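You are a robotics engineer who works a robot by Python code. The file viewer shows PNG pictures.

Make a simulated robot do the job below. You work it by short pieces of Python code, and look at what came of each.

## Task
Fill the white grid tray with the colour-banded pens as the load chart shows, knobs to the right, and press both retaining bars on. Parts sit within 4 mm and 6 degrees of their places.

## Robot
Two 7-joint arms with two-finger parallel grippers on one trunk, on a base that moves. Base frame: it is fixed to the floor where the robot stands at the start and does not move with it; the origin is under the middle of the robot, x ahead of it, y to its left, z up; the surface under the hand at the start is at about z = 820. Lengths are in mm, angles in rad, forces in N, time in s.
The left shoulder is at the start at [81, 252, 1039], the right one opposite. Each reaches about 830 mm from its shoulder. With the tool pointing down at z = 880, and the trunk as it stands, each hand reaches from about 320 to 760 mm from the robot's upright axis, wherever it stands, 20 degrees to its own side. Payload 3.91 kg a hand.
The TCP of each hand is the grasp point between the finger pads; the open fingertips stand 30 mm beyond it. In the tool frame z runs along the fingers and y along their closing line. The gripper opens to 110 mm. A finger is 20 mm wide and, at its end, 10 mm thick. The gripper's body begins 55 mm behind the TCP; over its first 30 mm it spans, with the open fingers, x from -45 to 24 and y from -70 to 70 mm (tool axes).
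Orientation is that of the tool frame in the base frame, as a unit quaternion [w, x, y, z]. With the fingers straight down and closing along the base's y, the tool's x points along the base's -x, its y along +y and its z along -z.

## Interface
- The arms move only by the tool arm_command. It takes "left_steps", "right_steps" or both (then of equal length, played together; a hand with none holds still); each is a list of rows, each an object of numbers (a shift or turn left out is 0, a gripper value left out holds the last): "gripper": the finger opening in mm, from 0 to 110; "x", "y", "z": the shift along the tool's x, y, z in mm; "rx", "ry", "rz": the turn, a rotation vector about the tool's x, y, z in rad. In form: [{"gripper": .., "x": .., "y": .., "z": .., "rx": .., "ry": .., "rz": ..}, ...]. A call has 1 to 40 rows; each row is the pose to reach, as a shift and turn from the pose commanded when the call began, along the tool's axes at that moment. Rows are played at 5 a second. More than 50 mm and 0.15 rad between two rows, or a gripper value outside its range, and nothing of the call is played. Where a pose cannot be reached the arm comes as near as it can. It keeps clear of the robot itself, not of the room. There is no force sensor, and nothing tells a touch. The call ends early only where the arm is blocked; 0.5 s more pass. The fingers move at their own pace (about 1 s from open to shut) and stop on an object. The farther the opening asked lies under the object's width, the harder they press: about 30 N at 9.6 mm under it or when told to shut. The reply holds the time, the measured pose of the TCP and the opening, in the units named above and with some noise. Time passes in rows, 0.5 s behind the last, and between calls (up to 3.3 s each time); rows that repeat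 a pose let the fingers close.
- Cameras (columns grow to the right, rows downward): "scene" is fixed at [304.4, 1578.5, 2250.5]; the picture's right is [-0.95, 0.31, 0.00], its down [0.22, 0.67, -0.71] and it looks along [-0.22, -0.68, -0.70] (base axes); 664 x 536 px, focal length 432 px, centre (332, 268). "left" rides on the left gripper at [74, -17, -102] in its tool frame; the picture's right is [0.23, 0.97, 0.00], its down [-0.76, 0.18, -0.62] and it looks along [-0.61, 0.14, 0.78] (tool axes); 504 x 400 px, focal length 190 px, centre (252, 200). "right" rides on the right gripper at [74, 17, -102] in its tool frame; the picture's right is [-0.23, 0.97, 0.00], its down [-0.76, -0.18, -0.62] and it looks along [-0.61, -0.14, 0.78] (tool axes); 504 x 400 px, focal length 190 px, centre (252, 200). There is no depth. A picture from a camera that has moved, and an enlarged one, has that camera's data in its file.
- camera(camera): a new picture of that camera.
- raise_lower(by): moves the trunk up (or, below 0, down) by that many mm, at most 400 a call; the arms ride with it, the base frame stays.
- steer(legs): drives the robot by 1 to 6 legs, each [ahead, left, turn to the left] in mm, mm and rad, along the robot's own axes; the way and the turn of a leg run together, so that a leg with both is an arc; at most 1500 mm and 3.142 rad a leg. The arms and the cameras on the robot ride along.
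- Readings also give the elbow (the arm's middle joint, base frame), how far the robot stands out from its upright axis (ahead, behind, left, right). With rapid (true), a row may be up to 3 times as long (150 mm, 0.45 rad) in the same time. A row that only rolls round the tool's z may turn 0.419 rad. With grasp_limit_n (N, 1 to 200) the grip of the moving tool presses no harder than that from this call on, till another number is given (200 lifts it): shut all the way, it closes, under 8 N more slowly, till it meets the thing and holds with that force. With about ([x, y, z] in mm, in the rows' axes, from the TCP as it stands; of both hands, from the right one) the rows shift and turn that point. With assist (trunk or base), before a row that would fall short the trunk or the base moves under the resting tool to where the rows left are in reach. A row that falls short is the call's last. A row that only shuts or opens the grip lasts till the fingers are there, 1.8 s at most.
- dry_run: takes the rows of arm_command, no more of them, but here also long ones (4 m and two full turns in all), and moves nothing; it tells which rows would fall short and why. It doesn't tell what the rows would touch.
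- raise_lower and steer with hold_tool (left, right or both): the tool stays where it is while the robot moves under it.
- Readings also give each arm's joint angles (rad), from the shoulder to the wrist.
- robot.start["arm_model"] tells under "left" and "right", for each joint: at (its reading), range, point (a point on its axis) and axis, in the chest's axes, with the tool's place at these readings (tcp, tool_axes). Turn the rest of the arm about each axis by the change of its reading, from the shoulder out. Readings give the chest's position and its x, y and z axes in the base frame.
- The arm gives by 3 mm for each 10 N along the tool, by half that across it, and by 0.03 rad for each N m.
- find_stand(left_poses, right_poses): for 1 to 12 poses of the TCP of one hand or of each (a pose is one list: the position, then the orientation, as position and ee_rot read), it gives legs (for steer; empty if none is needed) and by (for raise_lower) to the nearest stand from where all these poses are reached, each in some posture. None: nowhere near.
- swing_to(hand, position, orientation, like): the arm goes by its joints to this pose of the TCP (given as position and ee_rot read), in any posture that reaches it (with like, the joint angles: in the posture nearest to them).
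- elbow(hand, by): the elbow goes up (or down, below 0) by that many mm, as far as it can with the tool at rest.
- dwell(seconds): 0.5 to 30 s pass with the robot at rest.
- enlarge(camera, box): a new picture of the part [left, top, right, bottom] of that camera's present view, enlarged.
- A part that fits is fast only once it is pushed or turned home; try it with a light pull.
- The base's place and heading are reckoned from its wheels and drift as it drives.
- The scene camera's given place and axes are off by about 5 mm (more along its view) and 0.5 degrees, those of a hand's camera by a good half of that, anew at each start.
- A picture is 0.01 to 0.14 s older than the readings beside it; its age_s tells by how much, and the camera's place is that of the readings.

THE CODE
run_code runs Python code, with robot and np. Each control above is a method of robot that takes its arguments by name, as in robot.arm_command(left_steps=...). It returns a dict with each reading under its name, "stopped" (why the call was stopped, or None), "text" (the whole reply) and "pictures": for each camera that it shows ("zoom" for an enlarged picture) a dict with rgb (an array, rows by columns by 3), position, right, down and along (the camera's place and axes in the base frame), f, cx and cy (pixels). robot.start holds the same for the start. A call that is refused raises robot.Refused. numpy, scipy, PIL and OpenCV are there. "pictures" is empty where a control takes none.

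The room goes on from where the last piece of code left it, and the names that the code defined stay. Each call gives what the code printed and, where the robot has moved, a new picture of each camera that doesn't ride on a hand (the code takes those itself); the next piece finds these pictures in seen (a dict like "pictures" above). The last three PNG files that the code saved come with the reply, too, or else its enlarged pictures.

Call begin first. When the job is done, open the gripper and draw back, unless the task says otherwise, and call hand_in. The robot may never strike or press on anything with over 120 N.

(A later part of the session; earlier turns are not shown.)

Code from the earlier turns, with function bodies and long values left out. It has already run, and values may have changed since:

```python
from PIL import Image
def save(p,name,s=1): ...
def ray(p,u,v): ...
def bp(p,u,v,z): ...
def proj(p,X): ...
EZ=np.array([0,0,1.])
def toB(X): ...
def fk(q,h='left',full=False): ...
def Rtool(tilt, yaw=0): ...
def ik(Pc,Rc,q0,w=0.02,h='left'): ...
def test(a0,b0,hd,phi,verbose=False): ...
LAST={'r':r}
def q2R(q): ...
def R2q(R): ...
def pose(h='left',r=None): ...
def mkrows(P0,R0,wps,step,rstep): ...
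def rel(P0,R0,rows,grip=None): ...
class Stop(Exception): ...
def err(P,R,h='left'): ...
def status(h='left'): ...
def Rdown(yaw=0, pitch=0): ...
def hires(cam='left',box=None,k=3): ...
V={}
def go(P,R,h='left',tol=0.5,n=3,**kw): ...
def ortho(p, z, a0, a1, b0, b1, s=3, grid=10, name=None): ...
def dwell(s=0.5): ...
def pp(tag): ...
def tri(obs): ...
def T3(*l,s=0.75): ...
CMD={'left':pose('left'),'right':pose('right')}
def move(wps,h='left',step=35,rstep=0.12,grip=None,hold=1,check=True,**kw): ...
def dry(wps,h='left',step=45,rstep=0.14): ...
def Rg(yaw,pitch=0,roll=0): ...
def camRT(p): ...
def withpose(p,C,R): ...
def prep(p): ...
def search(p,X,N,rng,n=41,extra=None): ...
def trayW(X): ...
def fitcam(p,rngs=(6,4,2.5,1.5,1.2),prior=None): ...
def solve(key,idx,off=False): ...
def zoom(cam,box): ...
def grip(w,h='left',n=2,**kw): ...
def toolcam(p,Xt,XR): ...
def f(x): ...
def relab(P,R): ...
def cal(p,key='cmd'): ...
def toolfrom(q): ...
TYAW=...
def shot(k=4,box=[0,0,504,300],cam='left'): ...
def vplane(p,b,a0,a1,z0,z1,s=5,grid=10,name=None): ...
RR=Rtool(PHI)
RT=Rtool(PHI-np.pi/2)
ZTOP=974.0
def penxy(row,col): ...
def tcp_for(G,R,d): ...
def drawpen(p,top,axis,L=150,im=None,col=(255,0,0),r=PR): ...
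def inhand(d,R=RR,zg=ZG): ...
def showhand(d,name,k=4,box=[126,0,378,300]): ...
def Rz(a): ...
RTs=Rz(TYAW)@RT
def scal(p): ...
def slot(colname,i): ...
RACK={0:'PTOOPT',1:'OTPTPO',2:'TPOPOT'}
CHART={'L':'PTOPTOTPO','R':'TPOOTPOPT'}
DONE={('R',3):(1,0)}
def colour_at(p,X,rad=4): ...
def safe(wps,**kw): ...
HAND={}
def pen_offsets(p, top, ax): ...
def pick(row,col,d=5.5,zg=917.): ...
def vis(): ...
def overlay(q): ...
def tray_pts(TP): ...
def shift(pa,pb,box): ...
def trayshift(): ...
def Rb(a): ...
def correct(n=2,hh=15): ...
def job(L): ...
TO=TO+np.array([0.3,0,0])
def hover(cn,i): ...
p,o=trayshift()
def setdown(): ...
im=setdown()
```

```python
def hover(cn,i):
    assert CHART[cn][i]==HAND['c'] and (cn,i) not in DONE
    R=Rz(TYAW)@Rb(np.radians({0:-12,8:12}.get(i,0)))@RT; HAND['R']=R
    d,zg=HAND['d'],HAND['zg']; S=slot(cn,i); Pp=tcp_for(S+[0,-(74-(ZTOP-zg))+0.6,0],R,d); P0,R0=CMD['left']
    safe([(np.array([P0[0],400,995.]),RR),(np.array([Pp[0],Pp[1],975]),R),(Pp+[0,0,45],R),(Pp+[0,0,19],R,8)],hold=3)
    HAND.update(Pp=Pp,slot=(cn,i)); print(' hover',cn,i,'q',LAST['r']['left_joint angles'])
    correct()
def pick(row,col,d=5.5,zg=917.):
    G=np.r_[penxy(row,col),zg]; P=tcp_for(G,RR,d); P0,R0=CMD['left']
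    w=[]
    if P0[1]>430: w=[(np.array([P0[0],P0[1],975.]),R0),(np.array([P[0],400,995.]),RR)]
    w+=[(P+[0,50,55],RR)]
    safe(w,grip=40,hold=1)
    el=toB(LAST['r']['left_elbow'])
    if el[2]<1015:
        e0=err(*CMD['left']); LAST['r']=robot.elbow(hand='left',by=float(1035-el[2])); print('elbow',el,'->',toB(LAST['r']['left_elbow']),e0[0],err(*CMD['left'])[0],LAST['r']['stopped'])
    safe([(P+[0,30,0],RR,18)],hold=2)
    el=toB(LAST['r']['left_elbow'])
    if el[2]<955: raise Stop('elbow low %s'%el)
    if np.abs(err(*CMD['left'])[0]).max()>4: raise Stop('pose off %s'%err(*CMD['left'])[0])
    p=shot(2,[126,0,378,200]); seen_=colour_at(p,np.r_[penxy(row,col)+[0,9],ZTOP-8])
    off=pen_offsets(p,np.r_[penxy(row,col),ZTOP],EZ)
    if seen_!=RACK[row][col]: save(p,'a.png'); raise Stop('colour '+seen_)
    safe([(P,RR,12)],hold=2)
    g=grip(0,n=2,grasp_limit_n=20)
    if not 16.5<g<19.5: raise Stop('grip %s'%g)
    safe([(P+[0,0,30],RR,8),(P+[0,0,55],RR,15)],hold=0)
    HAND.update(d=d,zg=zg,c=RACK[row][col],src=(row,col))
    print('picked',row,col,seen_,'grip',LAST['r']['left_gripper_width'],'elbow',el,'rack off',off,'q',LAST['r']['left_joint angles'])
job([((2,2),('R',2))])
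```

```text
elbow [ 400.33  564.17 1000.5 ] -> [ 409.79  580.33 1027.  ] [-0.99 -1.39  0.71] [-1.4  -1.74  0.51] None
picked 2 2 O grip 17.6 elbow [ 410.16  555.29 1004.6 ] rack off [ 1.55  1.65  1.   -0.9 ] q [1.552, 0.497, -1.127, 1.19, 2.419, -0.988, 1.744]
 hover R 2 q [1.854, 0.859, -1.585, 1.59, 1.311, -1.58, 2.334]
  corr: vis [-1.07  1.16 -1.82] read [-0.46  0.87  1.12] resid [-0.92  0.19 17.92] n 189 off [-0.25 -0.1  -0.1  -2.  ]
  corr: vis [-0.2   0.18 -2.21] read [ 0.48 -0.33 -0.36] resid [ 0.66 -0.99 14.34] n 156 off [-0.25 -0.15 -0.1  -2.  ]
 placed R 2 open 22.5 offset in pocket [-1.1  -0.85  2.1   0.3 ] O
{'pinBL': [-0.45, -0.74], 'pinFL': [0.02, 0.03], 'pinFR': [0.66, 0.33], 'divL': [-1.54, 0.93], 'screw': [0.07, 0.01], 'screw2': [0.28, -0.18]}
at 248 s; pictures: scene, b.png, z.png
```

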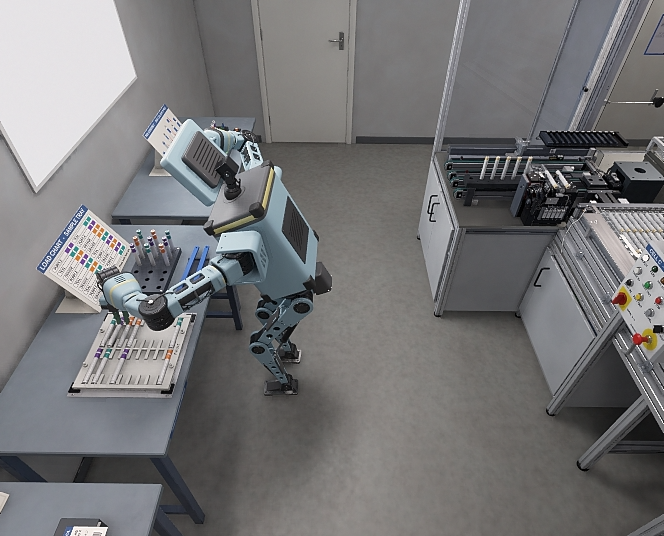

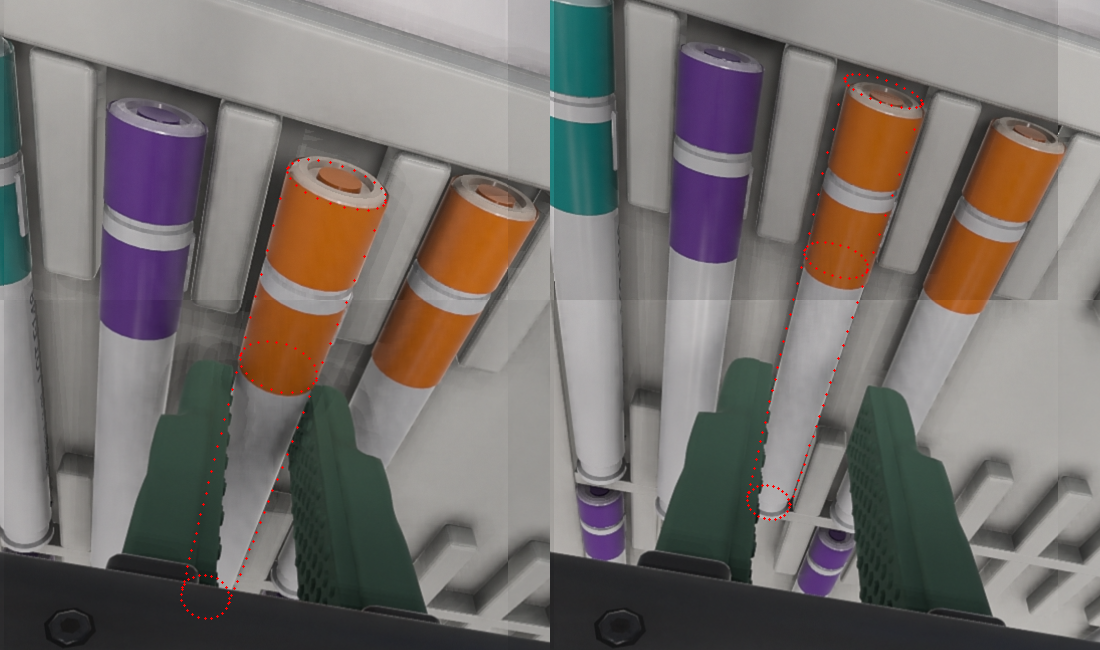

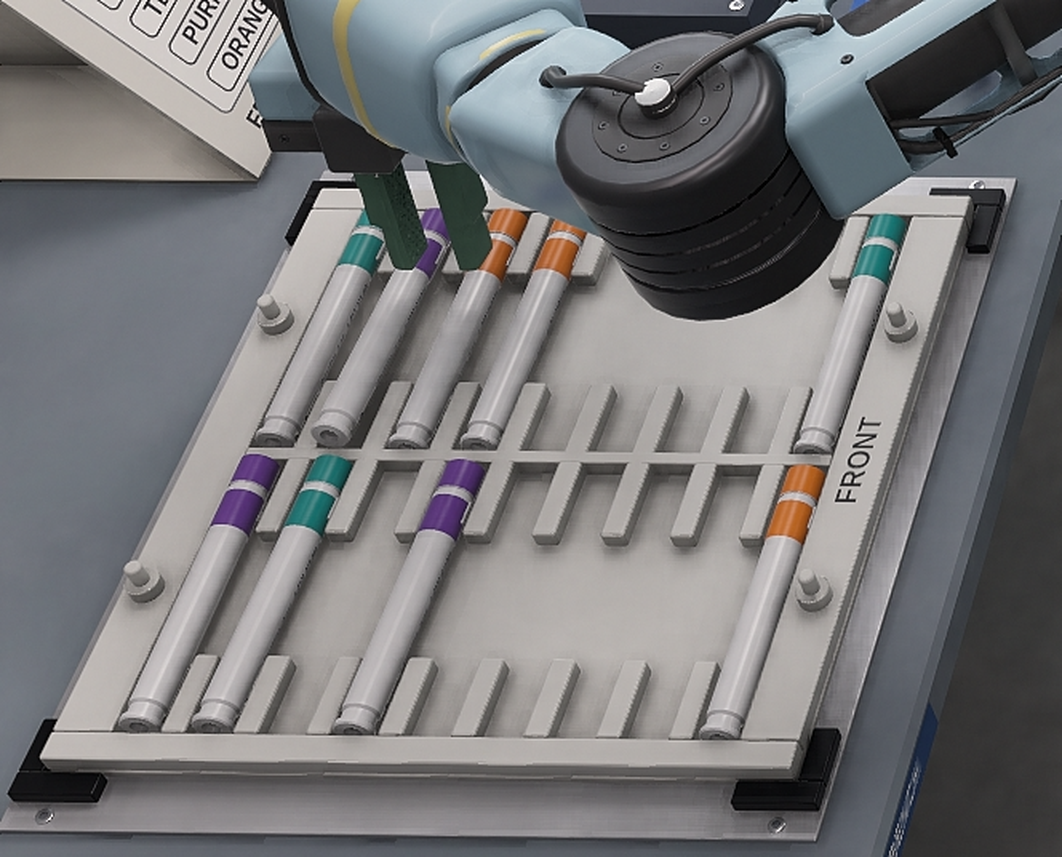

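```python
P0,R0=CMD['left']
safe([(np.array([P0[0],P0[1],930.]),R0),(np.array([630,660,915.]),RTs)],hold=3,grip=60)
p=shot(4,[0,0,504,300]); q=fitcam(p,rngs=(3,2,1.5,1.2),prior=0.15); print(q['position'],toolfrom(q)[0]-CMD['left'][0]); V['fix1']=q
Image.fromarray(ortho(q,TO[2],560,710,570,780,s=7,grid=10)).save('a.png')
save(zoom('scene',[72,335,132,395]),'z.png',1.5)
save(zoom('scene',[130,335,190,395]),'z2.png',1.5)
```

```text
[647.63 568.09 997.32] [-0.28 -2.41 -0.83]
at 250 s; pictures: scene, a.png, z.png, z2.png
```

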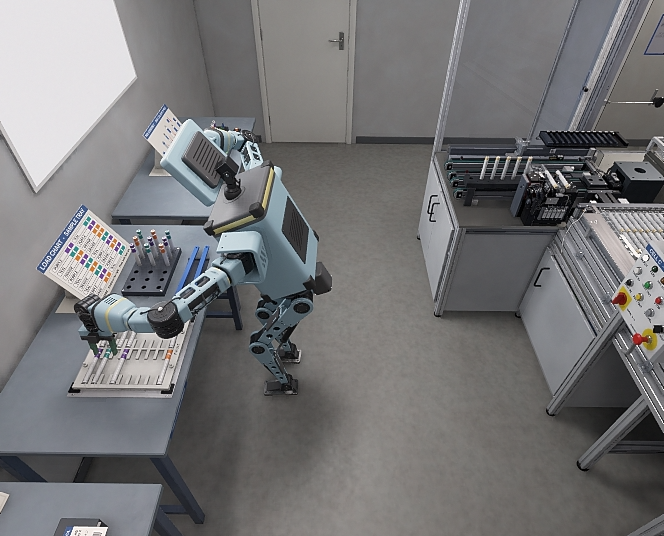

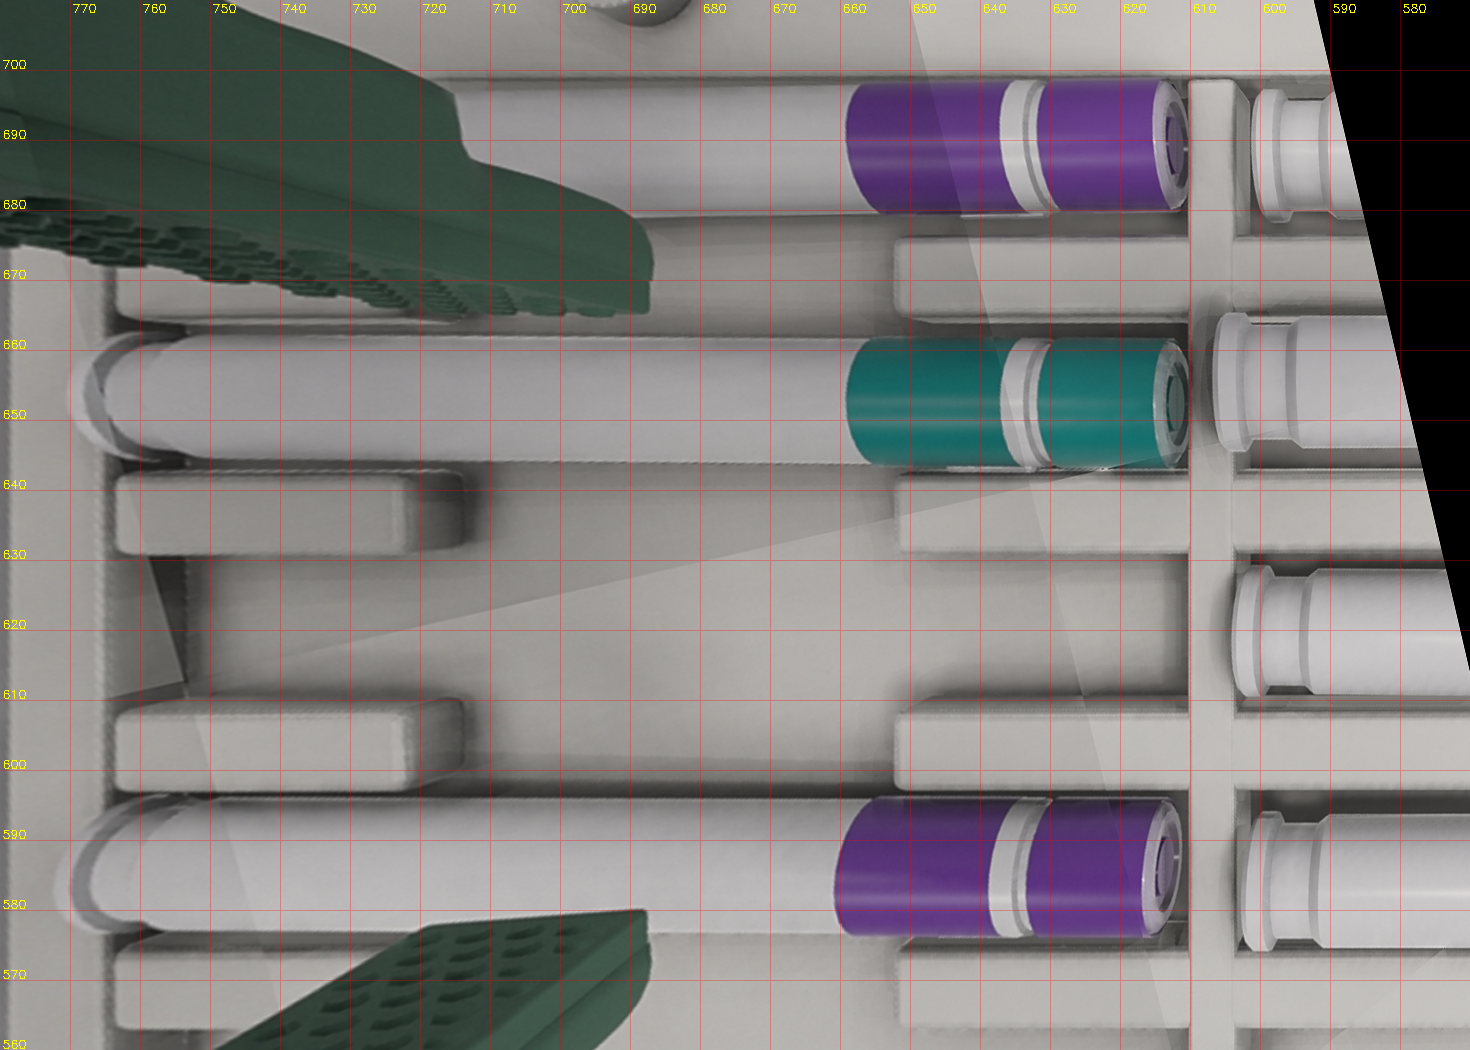

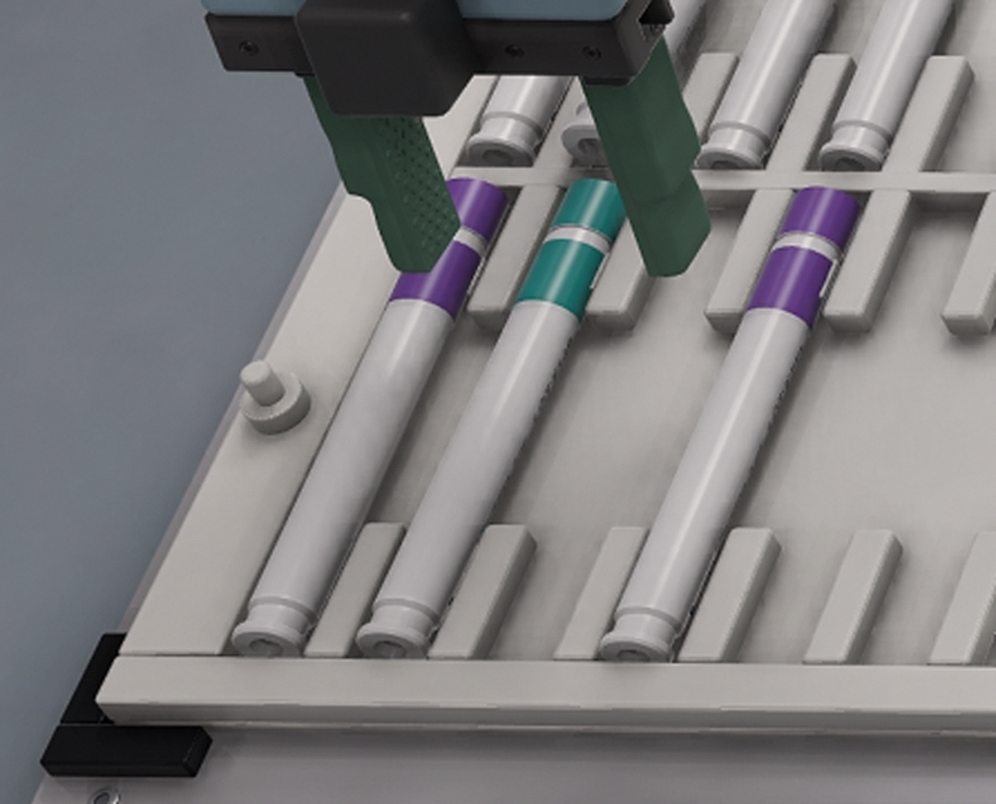

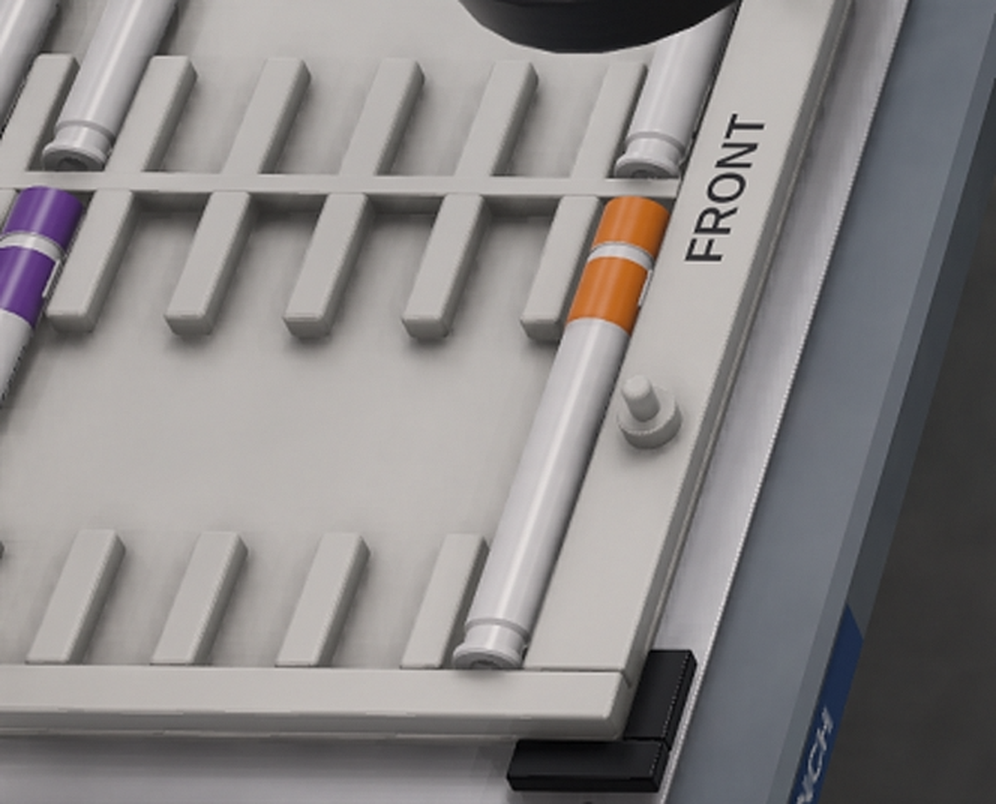

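```python
RV=Rz(TYAW)@Rtool(0)
Pn=np.array([655.0,602.5+10+7,850.8+30])
safe([(np.array([655,Pn[1],915.]),RV)],grip=0,hold=3)
safe([(Pn+[0,0,10],RV,10)],hold=3)
q,Pv,Rv=vis(); ev=0.7*(Pv-CMD['left'][0])+0.3*err(*CMD['left'])[0]; print(Pv-CMD['left'][0],err(*CMD['left'])[0],q['fit'][1].sum())
safe([(Pn-ev,RV,4)],hold=3)
q,Pv,Rv=vis(); ev=0.7*(Pv-CMD['left'][0])+0.3*err(*CMD['left'])[0]; print(Pv-Pn,err(*CMD['left'])[0],q['fit'][1].sum())
save(q,'a.png'); save(zoom('scene',[72,325,132,385]),'z.png',1.5)
```

```text
[ 1.16 -1.79  1.86] [ 0.61 -1.17 -0.4 ] 198
[-0.84  1.6  -1.66] [-1.06  0.96  1.09] 186
at 254 s; pictures: scene, a.png, z.png
```

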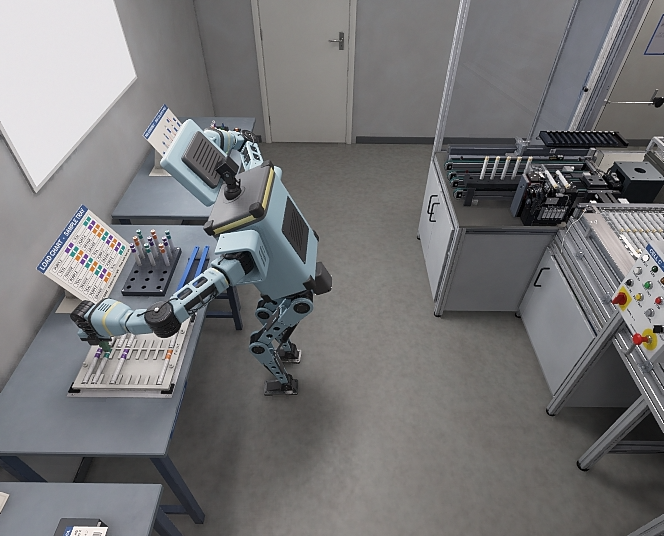

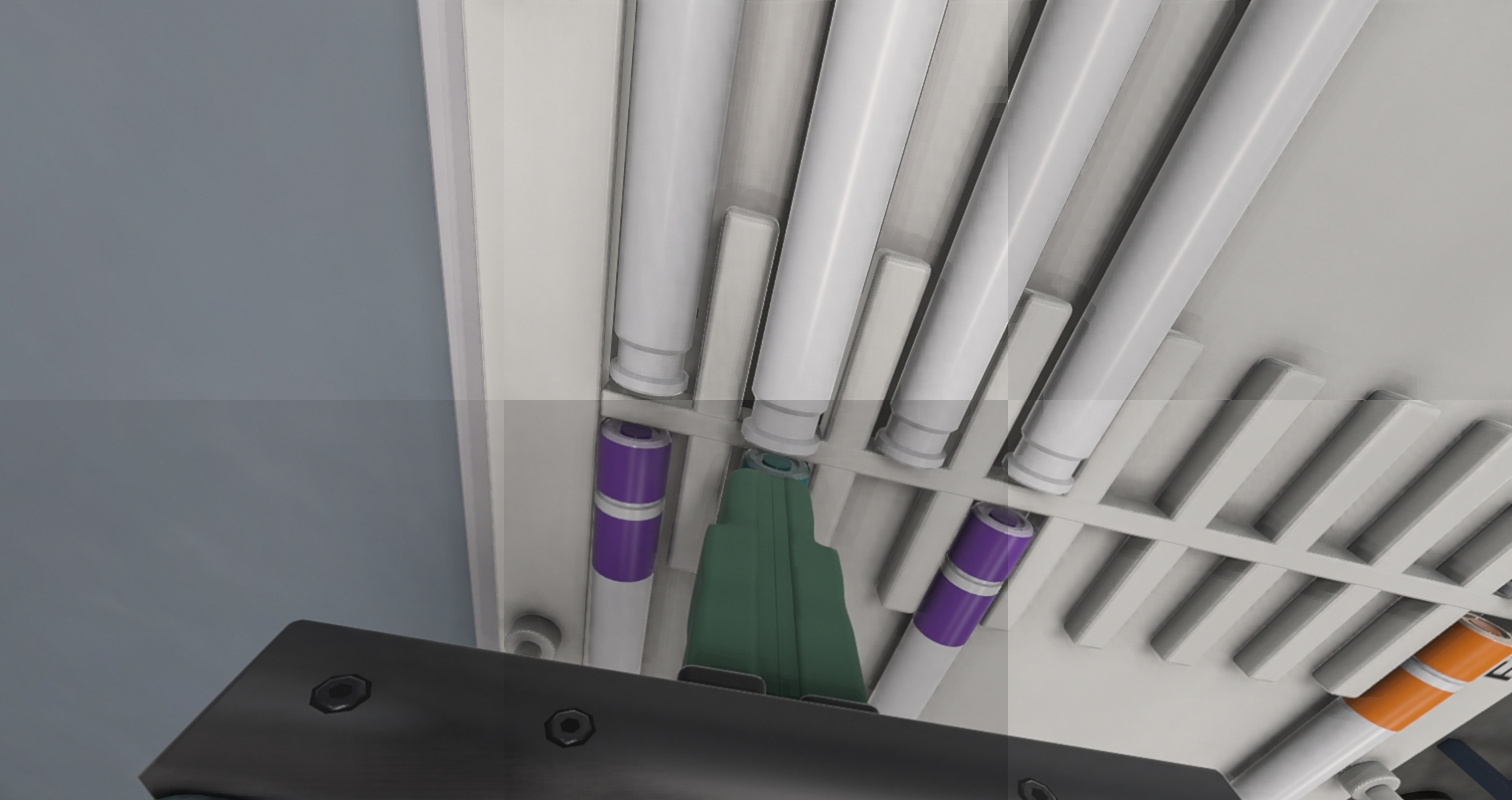

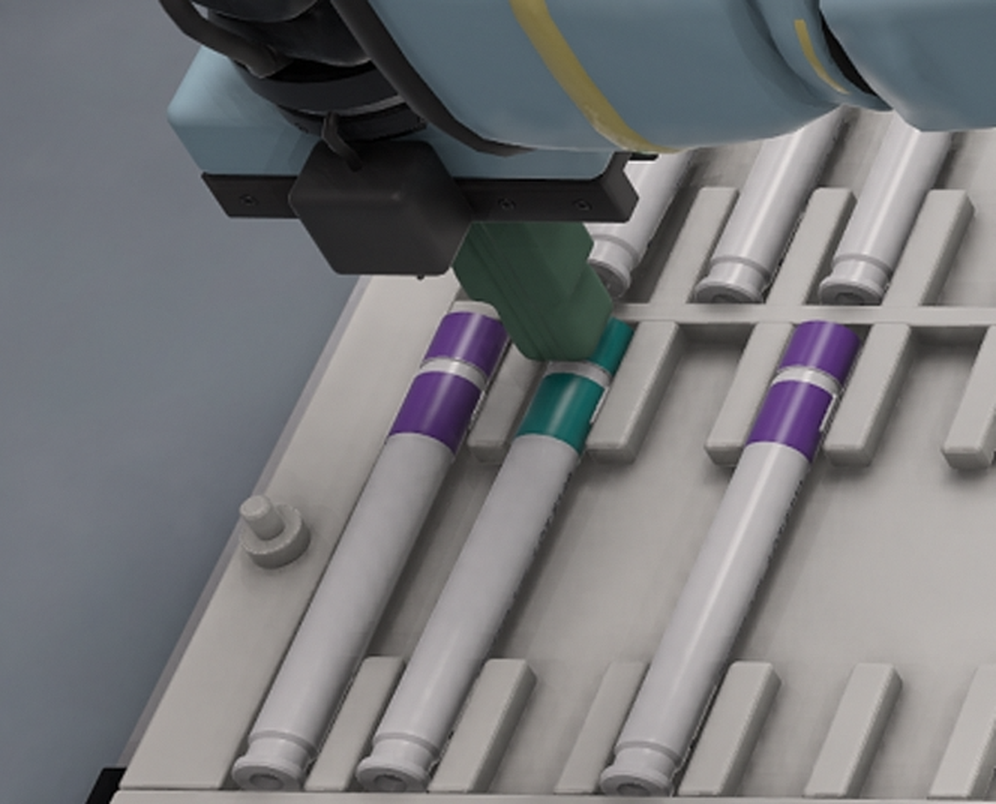

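```python
Pc=CMD['left'][0].copy()
safe([(Pc+[0.5,-5,0.7],RV,3),(Pc+[0.5,-11,0.7],RV,1.5)],hold=3)
q,Pv,Rv=vis(); print(Pv-Pn); save(q,'a.png')
safe([(Pc+[0.5,-8,8],RV,4),(Pc+[0,-8,45],RV,15)],hold=2)
q,Pv,Rv=vis(); save(q,'b.png'); save(zoom('scene',[72,325,132,385]),'z.png',1.5)
```

```text
[ 0.95 -9.72  1.21]
at 258 s; pictures: scene, a.png, b.png, z.png
```

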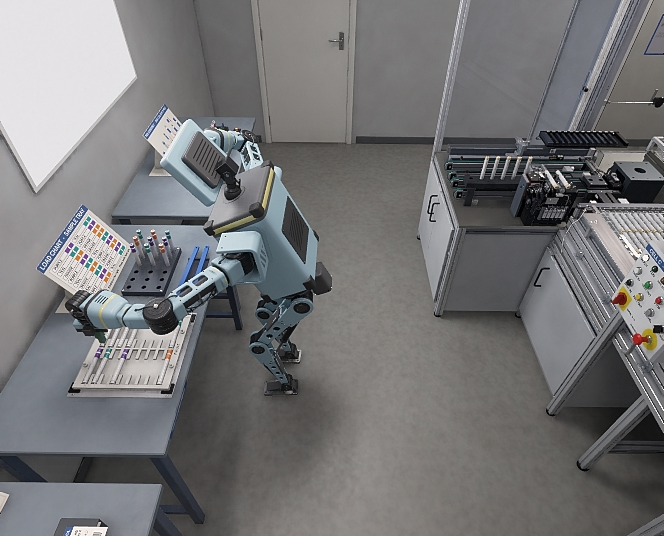

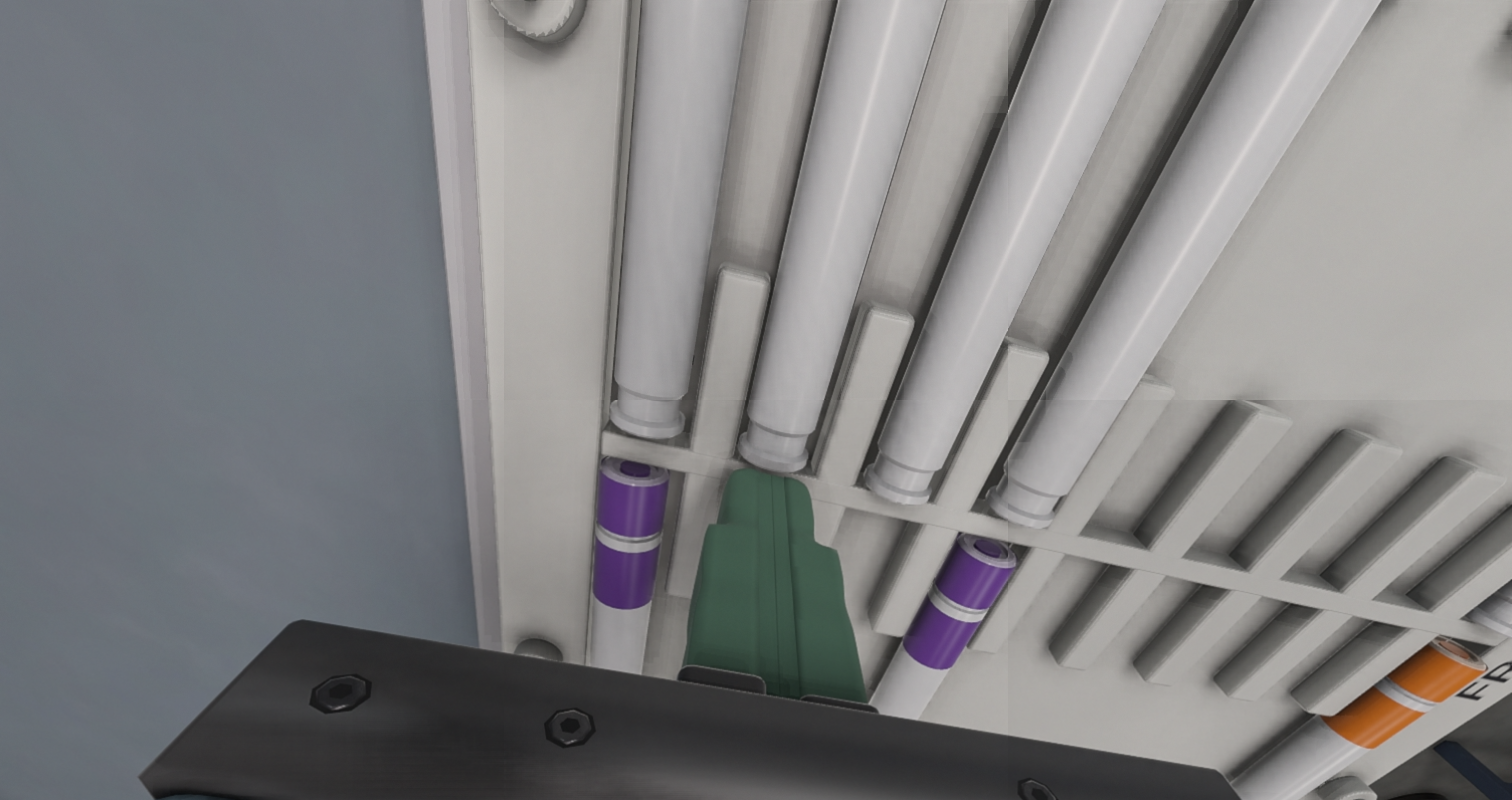

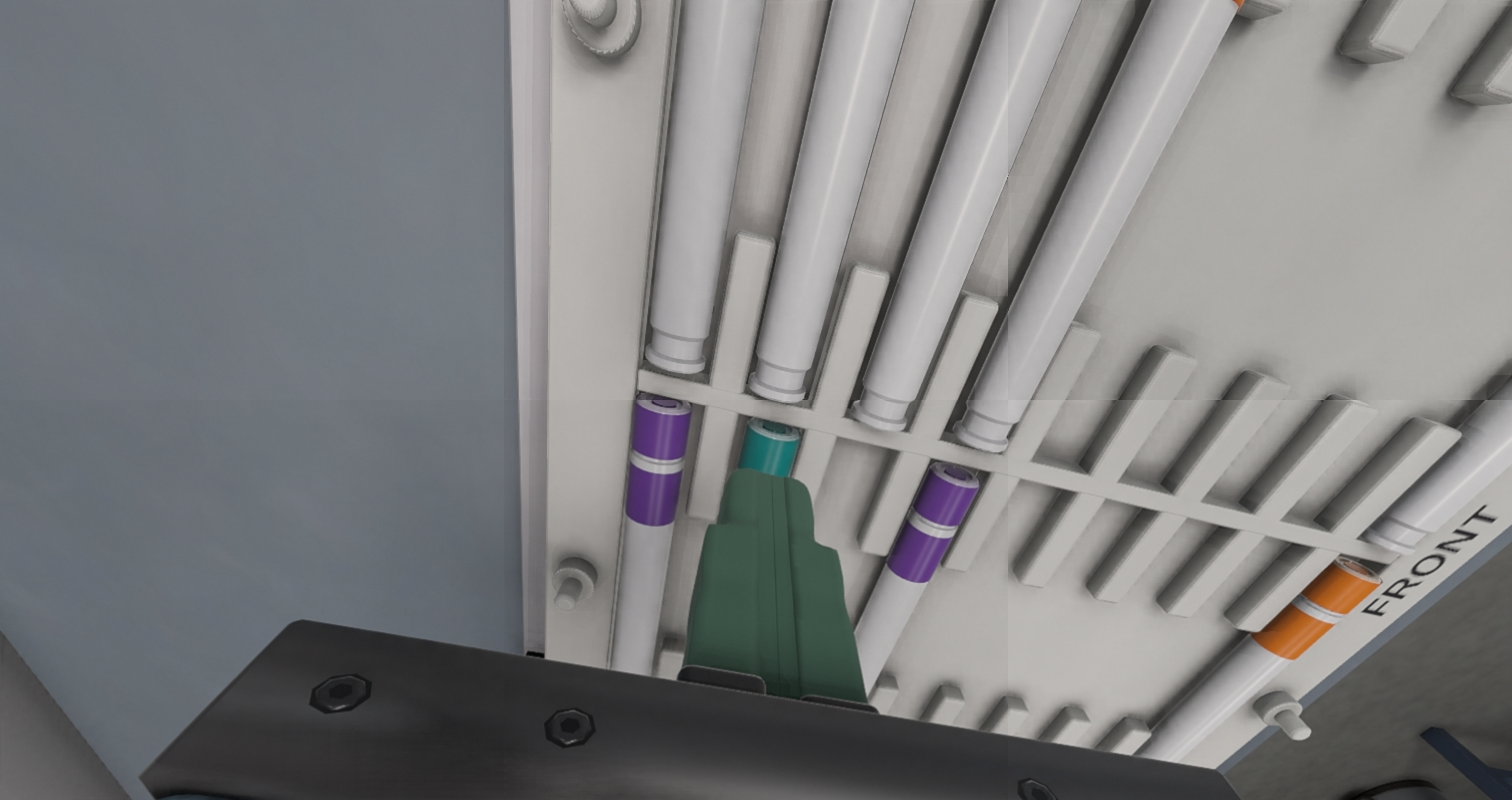

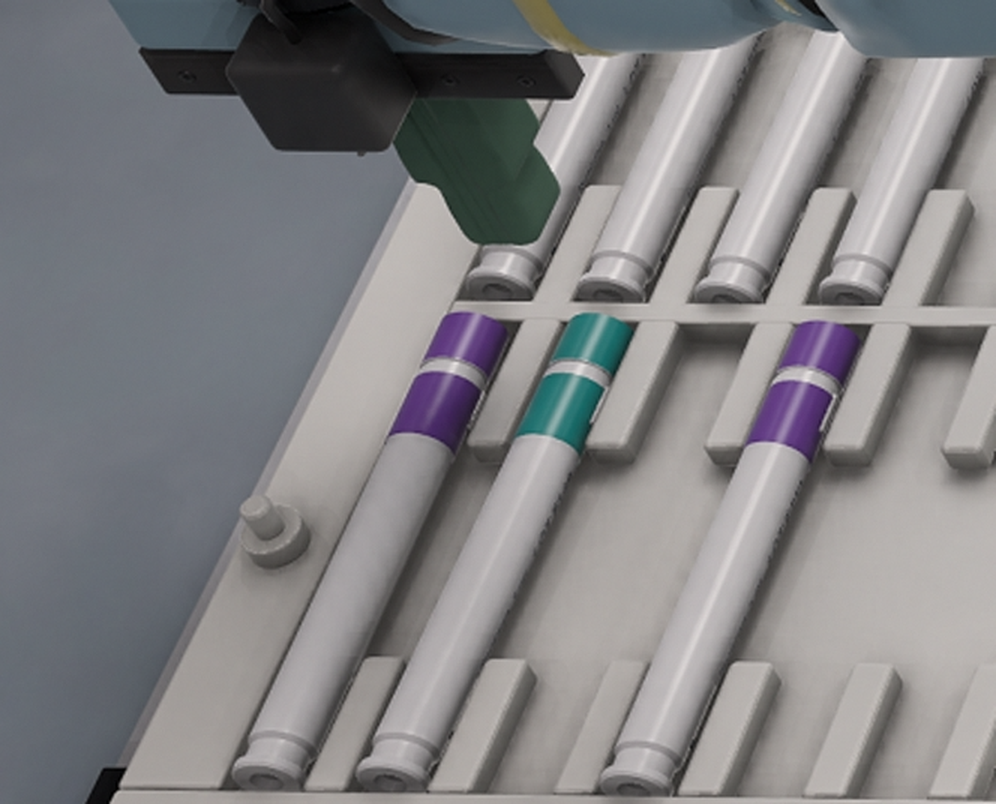

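```python
TO=TO+np.array([-0.4,0,0])
def hover(cn,i):
    assert CHART[cn][i]==HAND['c'] and (cn,i) not in DONE
    R=Rz(TYAW)@Rb(np.radians({0:-12,8:12}.get(i,0)))@RT; HAND['R']=R
    d,zg=HAND['d'],HAND['zg']; S=slot(cn,i); Pp=tcp_for(S+[0,-(74-(ZTOP-zg))-0.2,0],R,d); P0,R0=CMD['left']
    safe([(np.array([P0[0],400,995.]),RR),(np.array([Pp[0],Pp[1],975]),R),(Pp+[0,0,45],R),(Pp+[0,0,22],R,8)],hold=3)
    HAND.update(Pp=Pp,slot=(cn,i)); print(' hover',cn,i,'q',LAST['r']['left_joint angles'])
    correct()
def correct():
    d,zg=HAND['d'],HAND['zg']; top,ax=inhand(d,zg=zg); R=HAND['R']; evs=[]
    for hh in (17,12.5,None):
        q,Pv,Rv=vis(); off=pen_offsets(q,Pv+Rv@top,Rv@ax)
        ev=np.array([0.75,0.75,0.5])*(Pv-CMD['left'][0])+np.array([0.25,0.25,0.5])*err(*CMD['left'])[0]
        axial=np.clip(((off[2]-1.0)+(off[3]+1.3))/2,-3,3); evs.append(ev+[0,axial,0])
        HAND['ev']=np.r_[0.6*evs[-1][:2]+0.4*np.mean(evs,0)[:2],np.mean(evs,0)[2]]
        resid=CMD['left'][0]+evs[-1]-HAND['Pp']
        print('  corr: vis',Pv-CMD['left'][0],'read',err(*CMD['left'])[0],'resid',resid,'n',q['fit'][1].sum(),'off',off)
        HAND['im']=drawpen(q,Pv+Rv@top,Rv@ax,L=148)
        if np.abs(ev).max()>4.5 or q['fit'][1].sum()<60 or np.abs(off[:2]).max()>1.6 or abs(axial)>2.8 or not 16.5<LAST['r']['left_gripper_width']<19.5:
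            Image.fromarray(HAND['im']).save('a.png'); raise Stop('check hover')
        if hh is None: break
        safe([(HAND['Pp']-HAND['ev']+[0,0,hh],R,3)],hold=2)
def setdown():
    cn,i=HAND['slot']; d=HAND['d']; Pc=HAND['Pp']-HAND['ev']; R=HAND['R']
    h=1.5 if 0<i<8 else 6.5
    safe([(Pc+[0,0,h],R,3)],hold=2)
    g=grip(23,n=2)
    safe([(Pc+[0,0,h+14],R,7),(Pc+[0,0,45],R,15)],hold=2)
    q,Pv,Rv=vis(); S=slot(cn,i); A=Rz(TYAW)@np.array([0,-1.,0]); off=pen_offsets(q,S+A*74,A)
    im=drawpen(q,S+A*74,A,L=148); DONE[(cn,i)]=HAND['src']
    print(' placed',cn,i,'open',g,'offset in pocket',off,colour_at(q,S+A*65+[0,0,9]))
    return np.hstack([HAND['im'][100:750,500:1050],im[100:750,500:1050]])
job([((0,3),('L',2)),((1,3),('R',4)),((2,3),('R',5))])
```

```text
picked 0 3 O grip 17.7 elbow [361.27 619.26 985.6 ] rack off [ 0.05  0.15  0.   -1.8 ] q [1.501, 0.688, -1.285, 1.803, 2.283, -0.56, 1.983]
 hover L 2 q [1.745, 1.073, -1.393, 1.403, 1.258, -1.557, 1.922]
  corr: vis [-0.59  0.38 -0.86] read [-0.59  0.18 -0.48] resid [-0.59  0.28 21.33] n 223 off [ 0.05 -0.05  0.8  -1.2 ]
  corr: vis [0.8  0.22 1.65] read [ 0.88  0.64 -0.14] resid [ 1.41 -0.   18.42] n 206 off [ 0.   -0.05  0.8  -1.2 ]
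  corr: vis [-0.04  0.23 -1.67] read [-0.11 -0.3  -0.73] resid [-0.59 -0.23 11.26] n 207 off [-0.05 -0.1   0.8  -1.2 ]
 placed L 2 open 22.4 offset in pocket [-0.75 -0.75  0.2  -1.9 ] O
elbow [ 382.12  595.87 1001.6 ] -> [ 392.63  607.42 1036.4 ] [0.09 0.5  0.31] [ 0.93  2.37 -0.59] None
picked 1 3 T grip 17.5 elbow [ 388.46  582.08 1000.2 ] rack off [-0.15 -0.15  0.   -1.8 ] q [1.559, 0.572, -1.279, 1.515, 2.419, -0.7, 1.84]
 hover R 4 q [1.778, 1.005, -1.515, 1.892, 1.278, -1.639, 2.477]
  corr: vis [-0.52 -0.27 -1.37] read [-1.64 -0.98 -0.08] resid [-0.8  -2.25 21.28] n 135 off [-0.25 -0.15 -0.9  -3.  ]
  corr: vis [-0.39 -0.03 -1.63] read [-0.93  0.67 -1.7 ] resid [ 0.28  0.59 16.06] n 147 off [-0.25 -0.1  -0.9  -3.  ]
  corr: vis [-0.39  0.25 -0.28] read [ 0.   -0.62  1.13] resid [ 0.29  0.   14.12] n 133 off [-0.25 -0.15 -0.9  -3.  ]
 placed R 4 open 25.0 offset in pocket [-0.3  -0.25  0.4  -1.4 ] T
elbow [ 415.99  547.88 1012.  ] -> [ 421.64  558.18 1037.1 ] [-2.23 -0.77 -0.49] [-2.07 -0.93 -0.19] None
picked 2 3 P grip 17.5 elbow [ 417.46  530.41 1004.3 ] rack off [ 2.1  2.2 -0.4 -2.2] q [1.599, 0.408, -1.22, 1.155, 2.456, -0.895, 1.737]
 hover R 5 q [1.81, 1.08, -1.55, 2.033, 1.292, -1.639, 2.55]
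  corr: vis [-0.68  0.13 -1.82] read [-0.2   0.89 -1.38] resid [-0.56 -0.53 20.4 ] n 118 off [-0.4  -0.25  0.   -2.  ]
  corr: vis [-1.32  1.51 -1.75] read [-0.8   2.04 -0.37] resid [-0.64  1.37 17.54] n 136 off [-0.4  -0.25  0.1  -2.  ]
  corr: vis [-0.89  1.18 -2.09] read [ 0.1   0.56 -0.91] resid [ 0.43 -0.39 12.33] n 120 off [-0.4  -0.25  0.   -2.  ]
 placed R 5 open 22.8 offset in pocket [-0.15  0.1  -0.9  -2.7 ] P
{'pinBL': [-0.59, -0.65], 'pinFL': [-0.02, 0.05], 'divL': [-1.91, 1.86], 'screw': [-0.02, 0.0], 'screw2': [0.01, 0.07]}
at 324 s; pictures: scene, b.png, z.png
```

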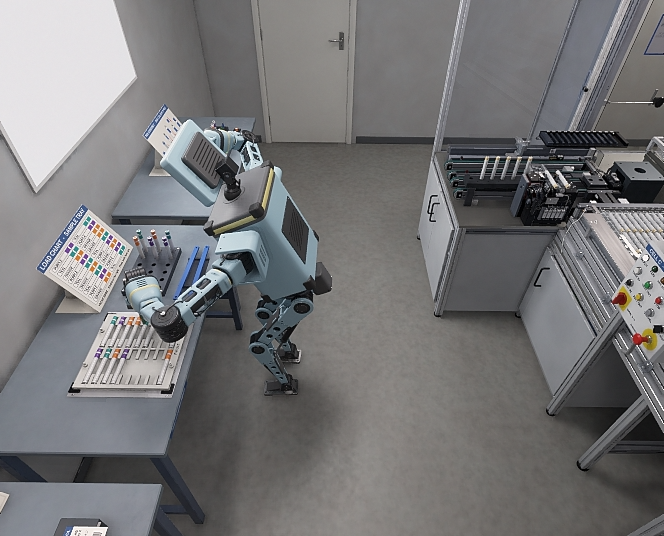

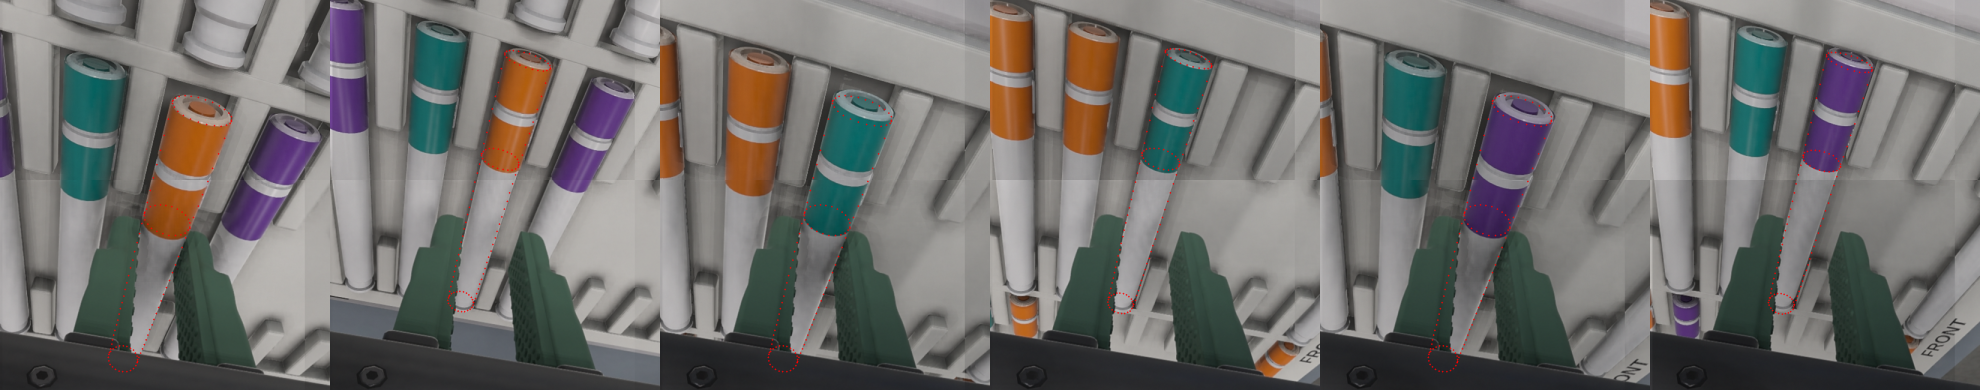

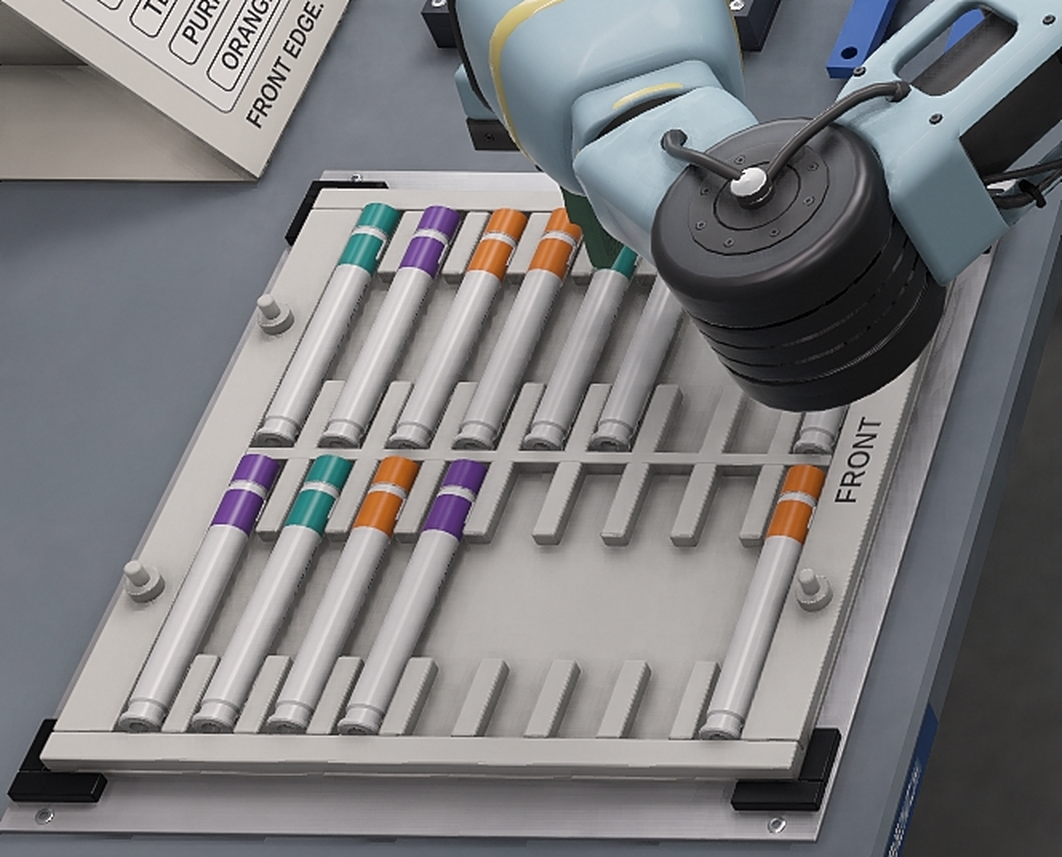

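```python
def hover(cn,i):
    assert CHART[cn][i]==HAND['c'] and (cn,i) not in DONE
    R=Rz(TYAW)@Rb(np.radians({0:-12,8:12}.get(i,0)))@RT; HAND['R']=R
    d,zg=HAND['d'],HAND['zg']; S=slot(cn,i); Pp=tcp_for(S+[0,-(74-(ZTOP-zg))+0.2,0],R,d); P0,R0=CMD['left']
    safe([(np.array([P0[0],400,995.]),RR),(np.array([Pp[0],Pp[1],975]),R),(Pp+[0,0,45],R),(Pp+[0,0,22],R,8)],hold=3)
    HAND.update(Pp=Pp,slot=(cn,i)); print(' hover',cn,i,'q',LAST['r']['left_joint angles'])
    correct()
def pick(row,col,d=5.5,zg=917.):
    G=np.r_[penxy(row,col),zg]; P=tcp_for(G,RR,d); P0,R0=CMD['left']
    w=[]
    if P0[1]>430: w=[(np.array([P0[0],P0[1],975.]),R0),(np.array([P[0],400,995.]),RR)]
    w+=[(P+[0,50,55],RR)]
    safe(w,grip=40,hold=1)
    el=toB(LAST['r']['left_elbow'])
    if el[2]<1015:
        LAST['r']=robot.elbow(hand='left',by=float(1035-el[2])); print('elbow',el,'->',toB(LAST['r']['left_elbow']),LAST['r']['stopped'])
    safe([(P+[0,30,0],RR,18)],hold=2)
    el=toB(LAST['r']['left_elbow'])
    if el[2]<955: raise Stop('elbow low %s'%el)
    if np.abs(err(*CMD['left'])[0]).max()>4.5: raise Stop('pose off %s'%err(*CMD['left'])[0])
    p=shot(2,[126,0,378,200]); seen_=colour_at(p,np.r_[penxy(row,col)+[0,9],ZTOP-8])
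    off=pen_offsets(p,np.r_[penxy(row,col),ZTOP],EZ)
    if seen_!=RACK[row][col]: save(p,'a.png'); raise Stop('colour '+seen_)
    if abs(off[0]-off[1])<0.6: P=P+[0.7*off[:2].mean(),0,0]
    safe([(P,RR,12)],hold=2)
    g=grip(0,n=2,grasp_limit_n=20)
    if not 16.5<g<19.5: raise Stop('grip %s'%g)
    safe([(P+[0,0,30],RR,8),(P+[0,0,55],RR,15)],hold=0)
    HAND.update(d=d,zg=zg,c=RACK[row][col],src=(row,col))
    print('picked',row,col,seen_,'grip',LAST['r']['left_gripper_width'],'elbow',el,'rack off',off,'q',LAST['r']['left_joint angles'])
job([((0,4),('R',7)),((1,4),('L',7)),((2,4),('R',6))])
```

```text
picked 0 4 P grip 17.6 elbow [381.66 587.99 989.9 ] rack off [ 1.45  0.45 -0.6  -2.5 ] q [1.588, 0.578, -1.401, 1.766, 2.278, -0.449, 2.025]
 hover R 7 q [1.642, 1.203, -1.419, 2.274, 1.239, -1.691, 2.649]
  corr: vis [ 0.69  1.37 -1.06] read [0.9  1.72 0.42] resid [ 0.74  0.81 21.68] n 122 off [-0.2  -0.15  0.2  -1.8 ]
  corr: vis [ 0.36  0.61 -2.  ] read [ 0.75 -0.11  0.6 ] resid [-0.28 -1.03 16.62] n 113 off [-0.25 -0.15  0.2  -1.8 ]
  corr: vis [-0.08  0.64 -1.79] read [ 1.56  0.38 -0.78] resid [-0.18 -0.06 11.72] n 116 off [-0.2  -0.15  0.2  -1.8 ]
 placed R 7 open 22.7 offset in pocket [-1.1 -1.1 -0.1 -1.7] P
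elbow [ 398.36  575.13 1008.6 ] -> [ 407.79  580.91 1034.9 ] None
picked 1 4 P grip 17.7 elbow [407.22 555.54 997.3 ] rack off [ 3.   3.  -0.3 -2.1] q [1.613, 0.468, -1.36, 1.471, 2.436, -0.618, 1.841]
 hover L 7 q [1.422, 1.55, -1.213, 2.068, 1.262, -1.478, 2.143]
  corr: vis [ 0.83  0.11 -0.43] read [ 0.38  0.54 -0.48] resid [ 0.71 -0.48 21.55] n 171 off [-0.15 -0.1   0.2  -1.9 ]
  corr: vis [ 0.74  0.18 -0.61] read [ 1.15  0.5  -0.73] resid [ 0.13  0.04 16.79] n 173 off [-0.15 -0.1   0.2  -1.9 ]
  corr: vis [ 0.7   1.31 -0.5 ] read [0.9  1.58 0.36] resid [-0.07  1.12 12.99] n 170 off [-0.1 -0.1  0.2 -1.9]
 placed L 7 open 23.0 offset in pocket [-0.3 -0.3 -0.7 -2.5] P
elbow [ 421.53  518.91 1004.2 ] -> [ 432.74  529.96 1031.  ] None
picked 2 4 O grip 17.7 elbow [ 430.35  499.42 1002.4 ] rack off [2.6  2.65 1.8  0.1 ] q [1.62, 0.293, -1.225, 1.077, 2.417, -0.866, 1.761]
 hover R 6 q [1.824, 1.145, -1.597, 2.161, 1.283, -1.625, 2.616]
  corr: vis [-0.31 -0.3  -3.51] read [-0.88 -0.69 -1.28] resid [-0.45 -1.25 19.61] n 91 off [ 0.1  0.1  0.  -2. ]
  corr: vis [ 0.31  0.25 -3.88] read [-0.11 -0.26 -2.17] resid [ 0.65  0.47 16.37] n 87 off [ 0.1  0.1 -0.1 -2. ]
  corr: vis [ 0.67  0.23 -2.73] read [-1.21  0.52 -0.29] resid [ 0.13  0.33 13.7 ] n 83 off [ 0.1  0.1  0.  -2. ]
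 placed R 6 open 22.6 offset in pocket [ 1.45  1.35  0.5  -1.3 ] O
{'pinBL': [0.58, -0.22], 'pinFL': [1.44, -0.44], 'divL': [-1.17, 3.47], 'screw': [0.0, -0.01], 'screw2': [0.01, 0.07]}
at 392 s; pictures: scene, b.png, z.png
```

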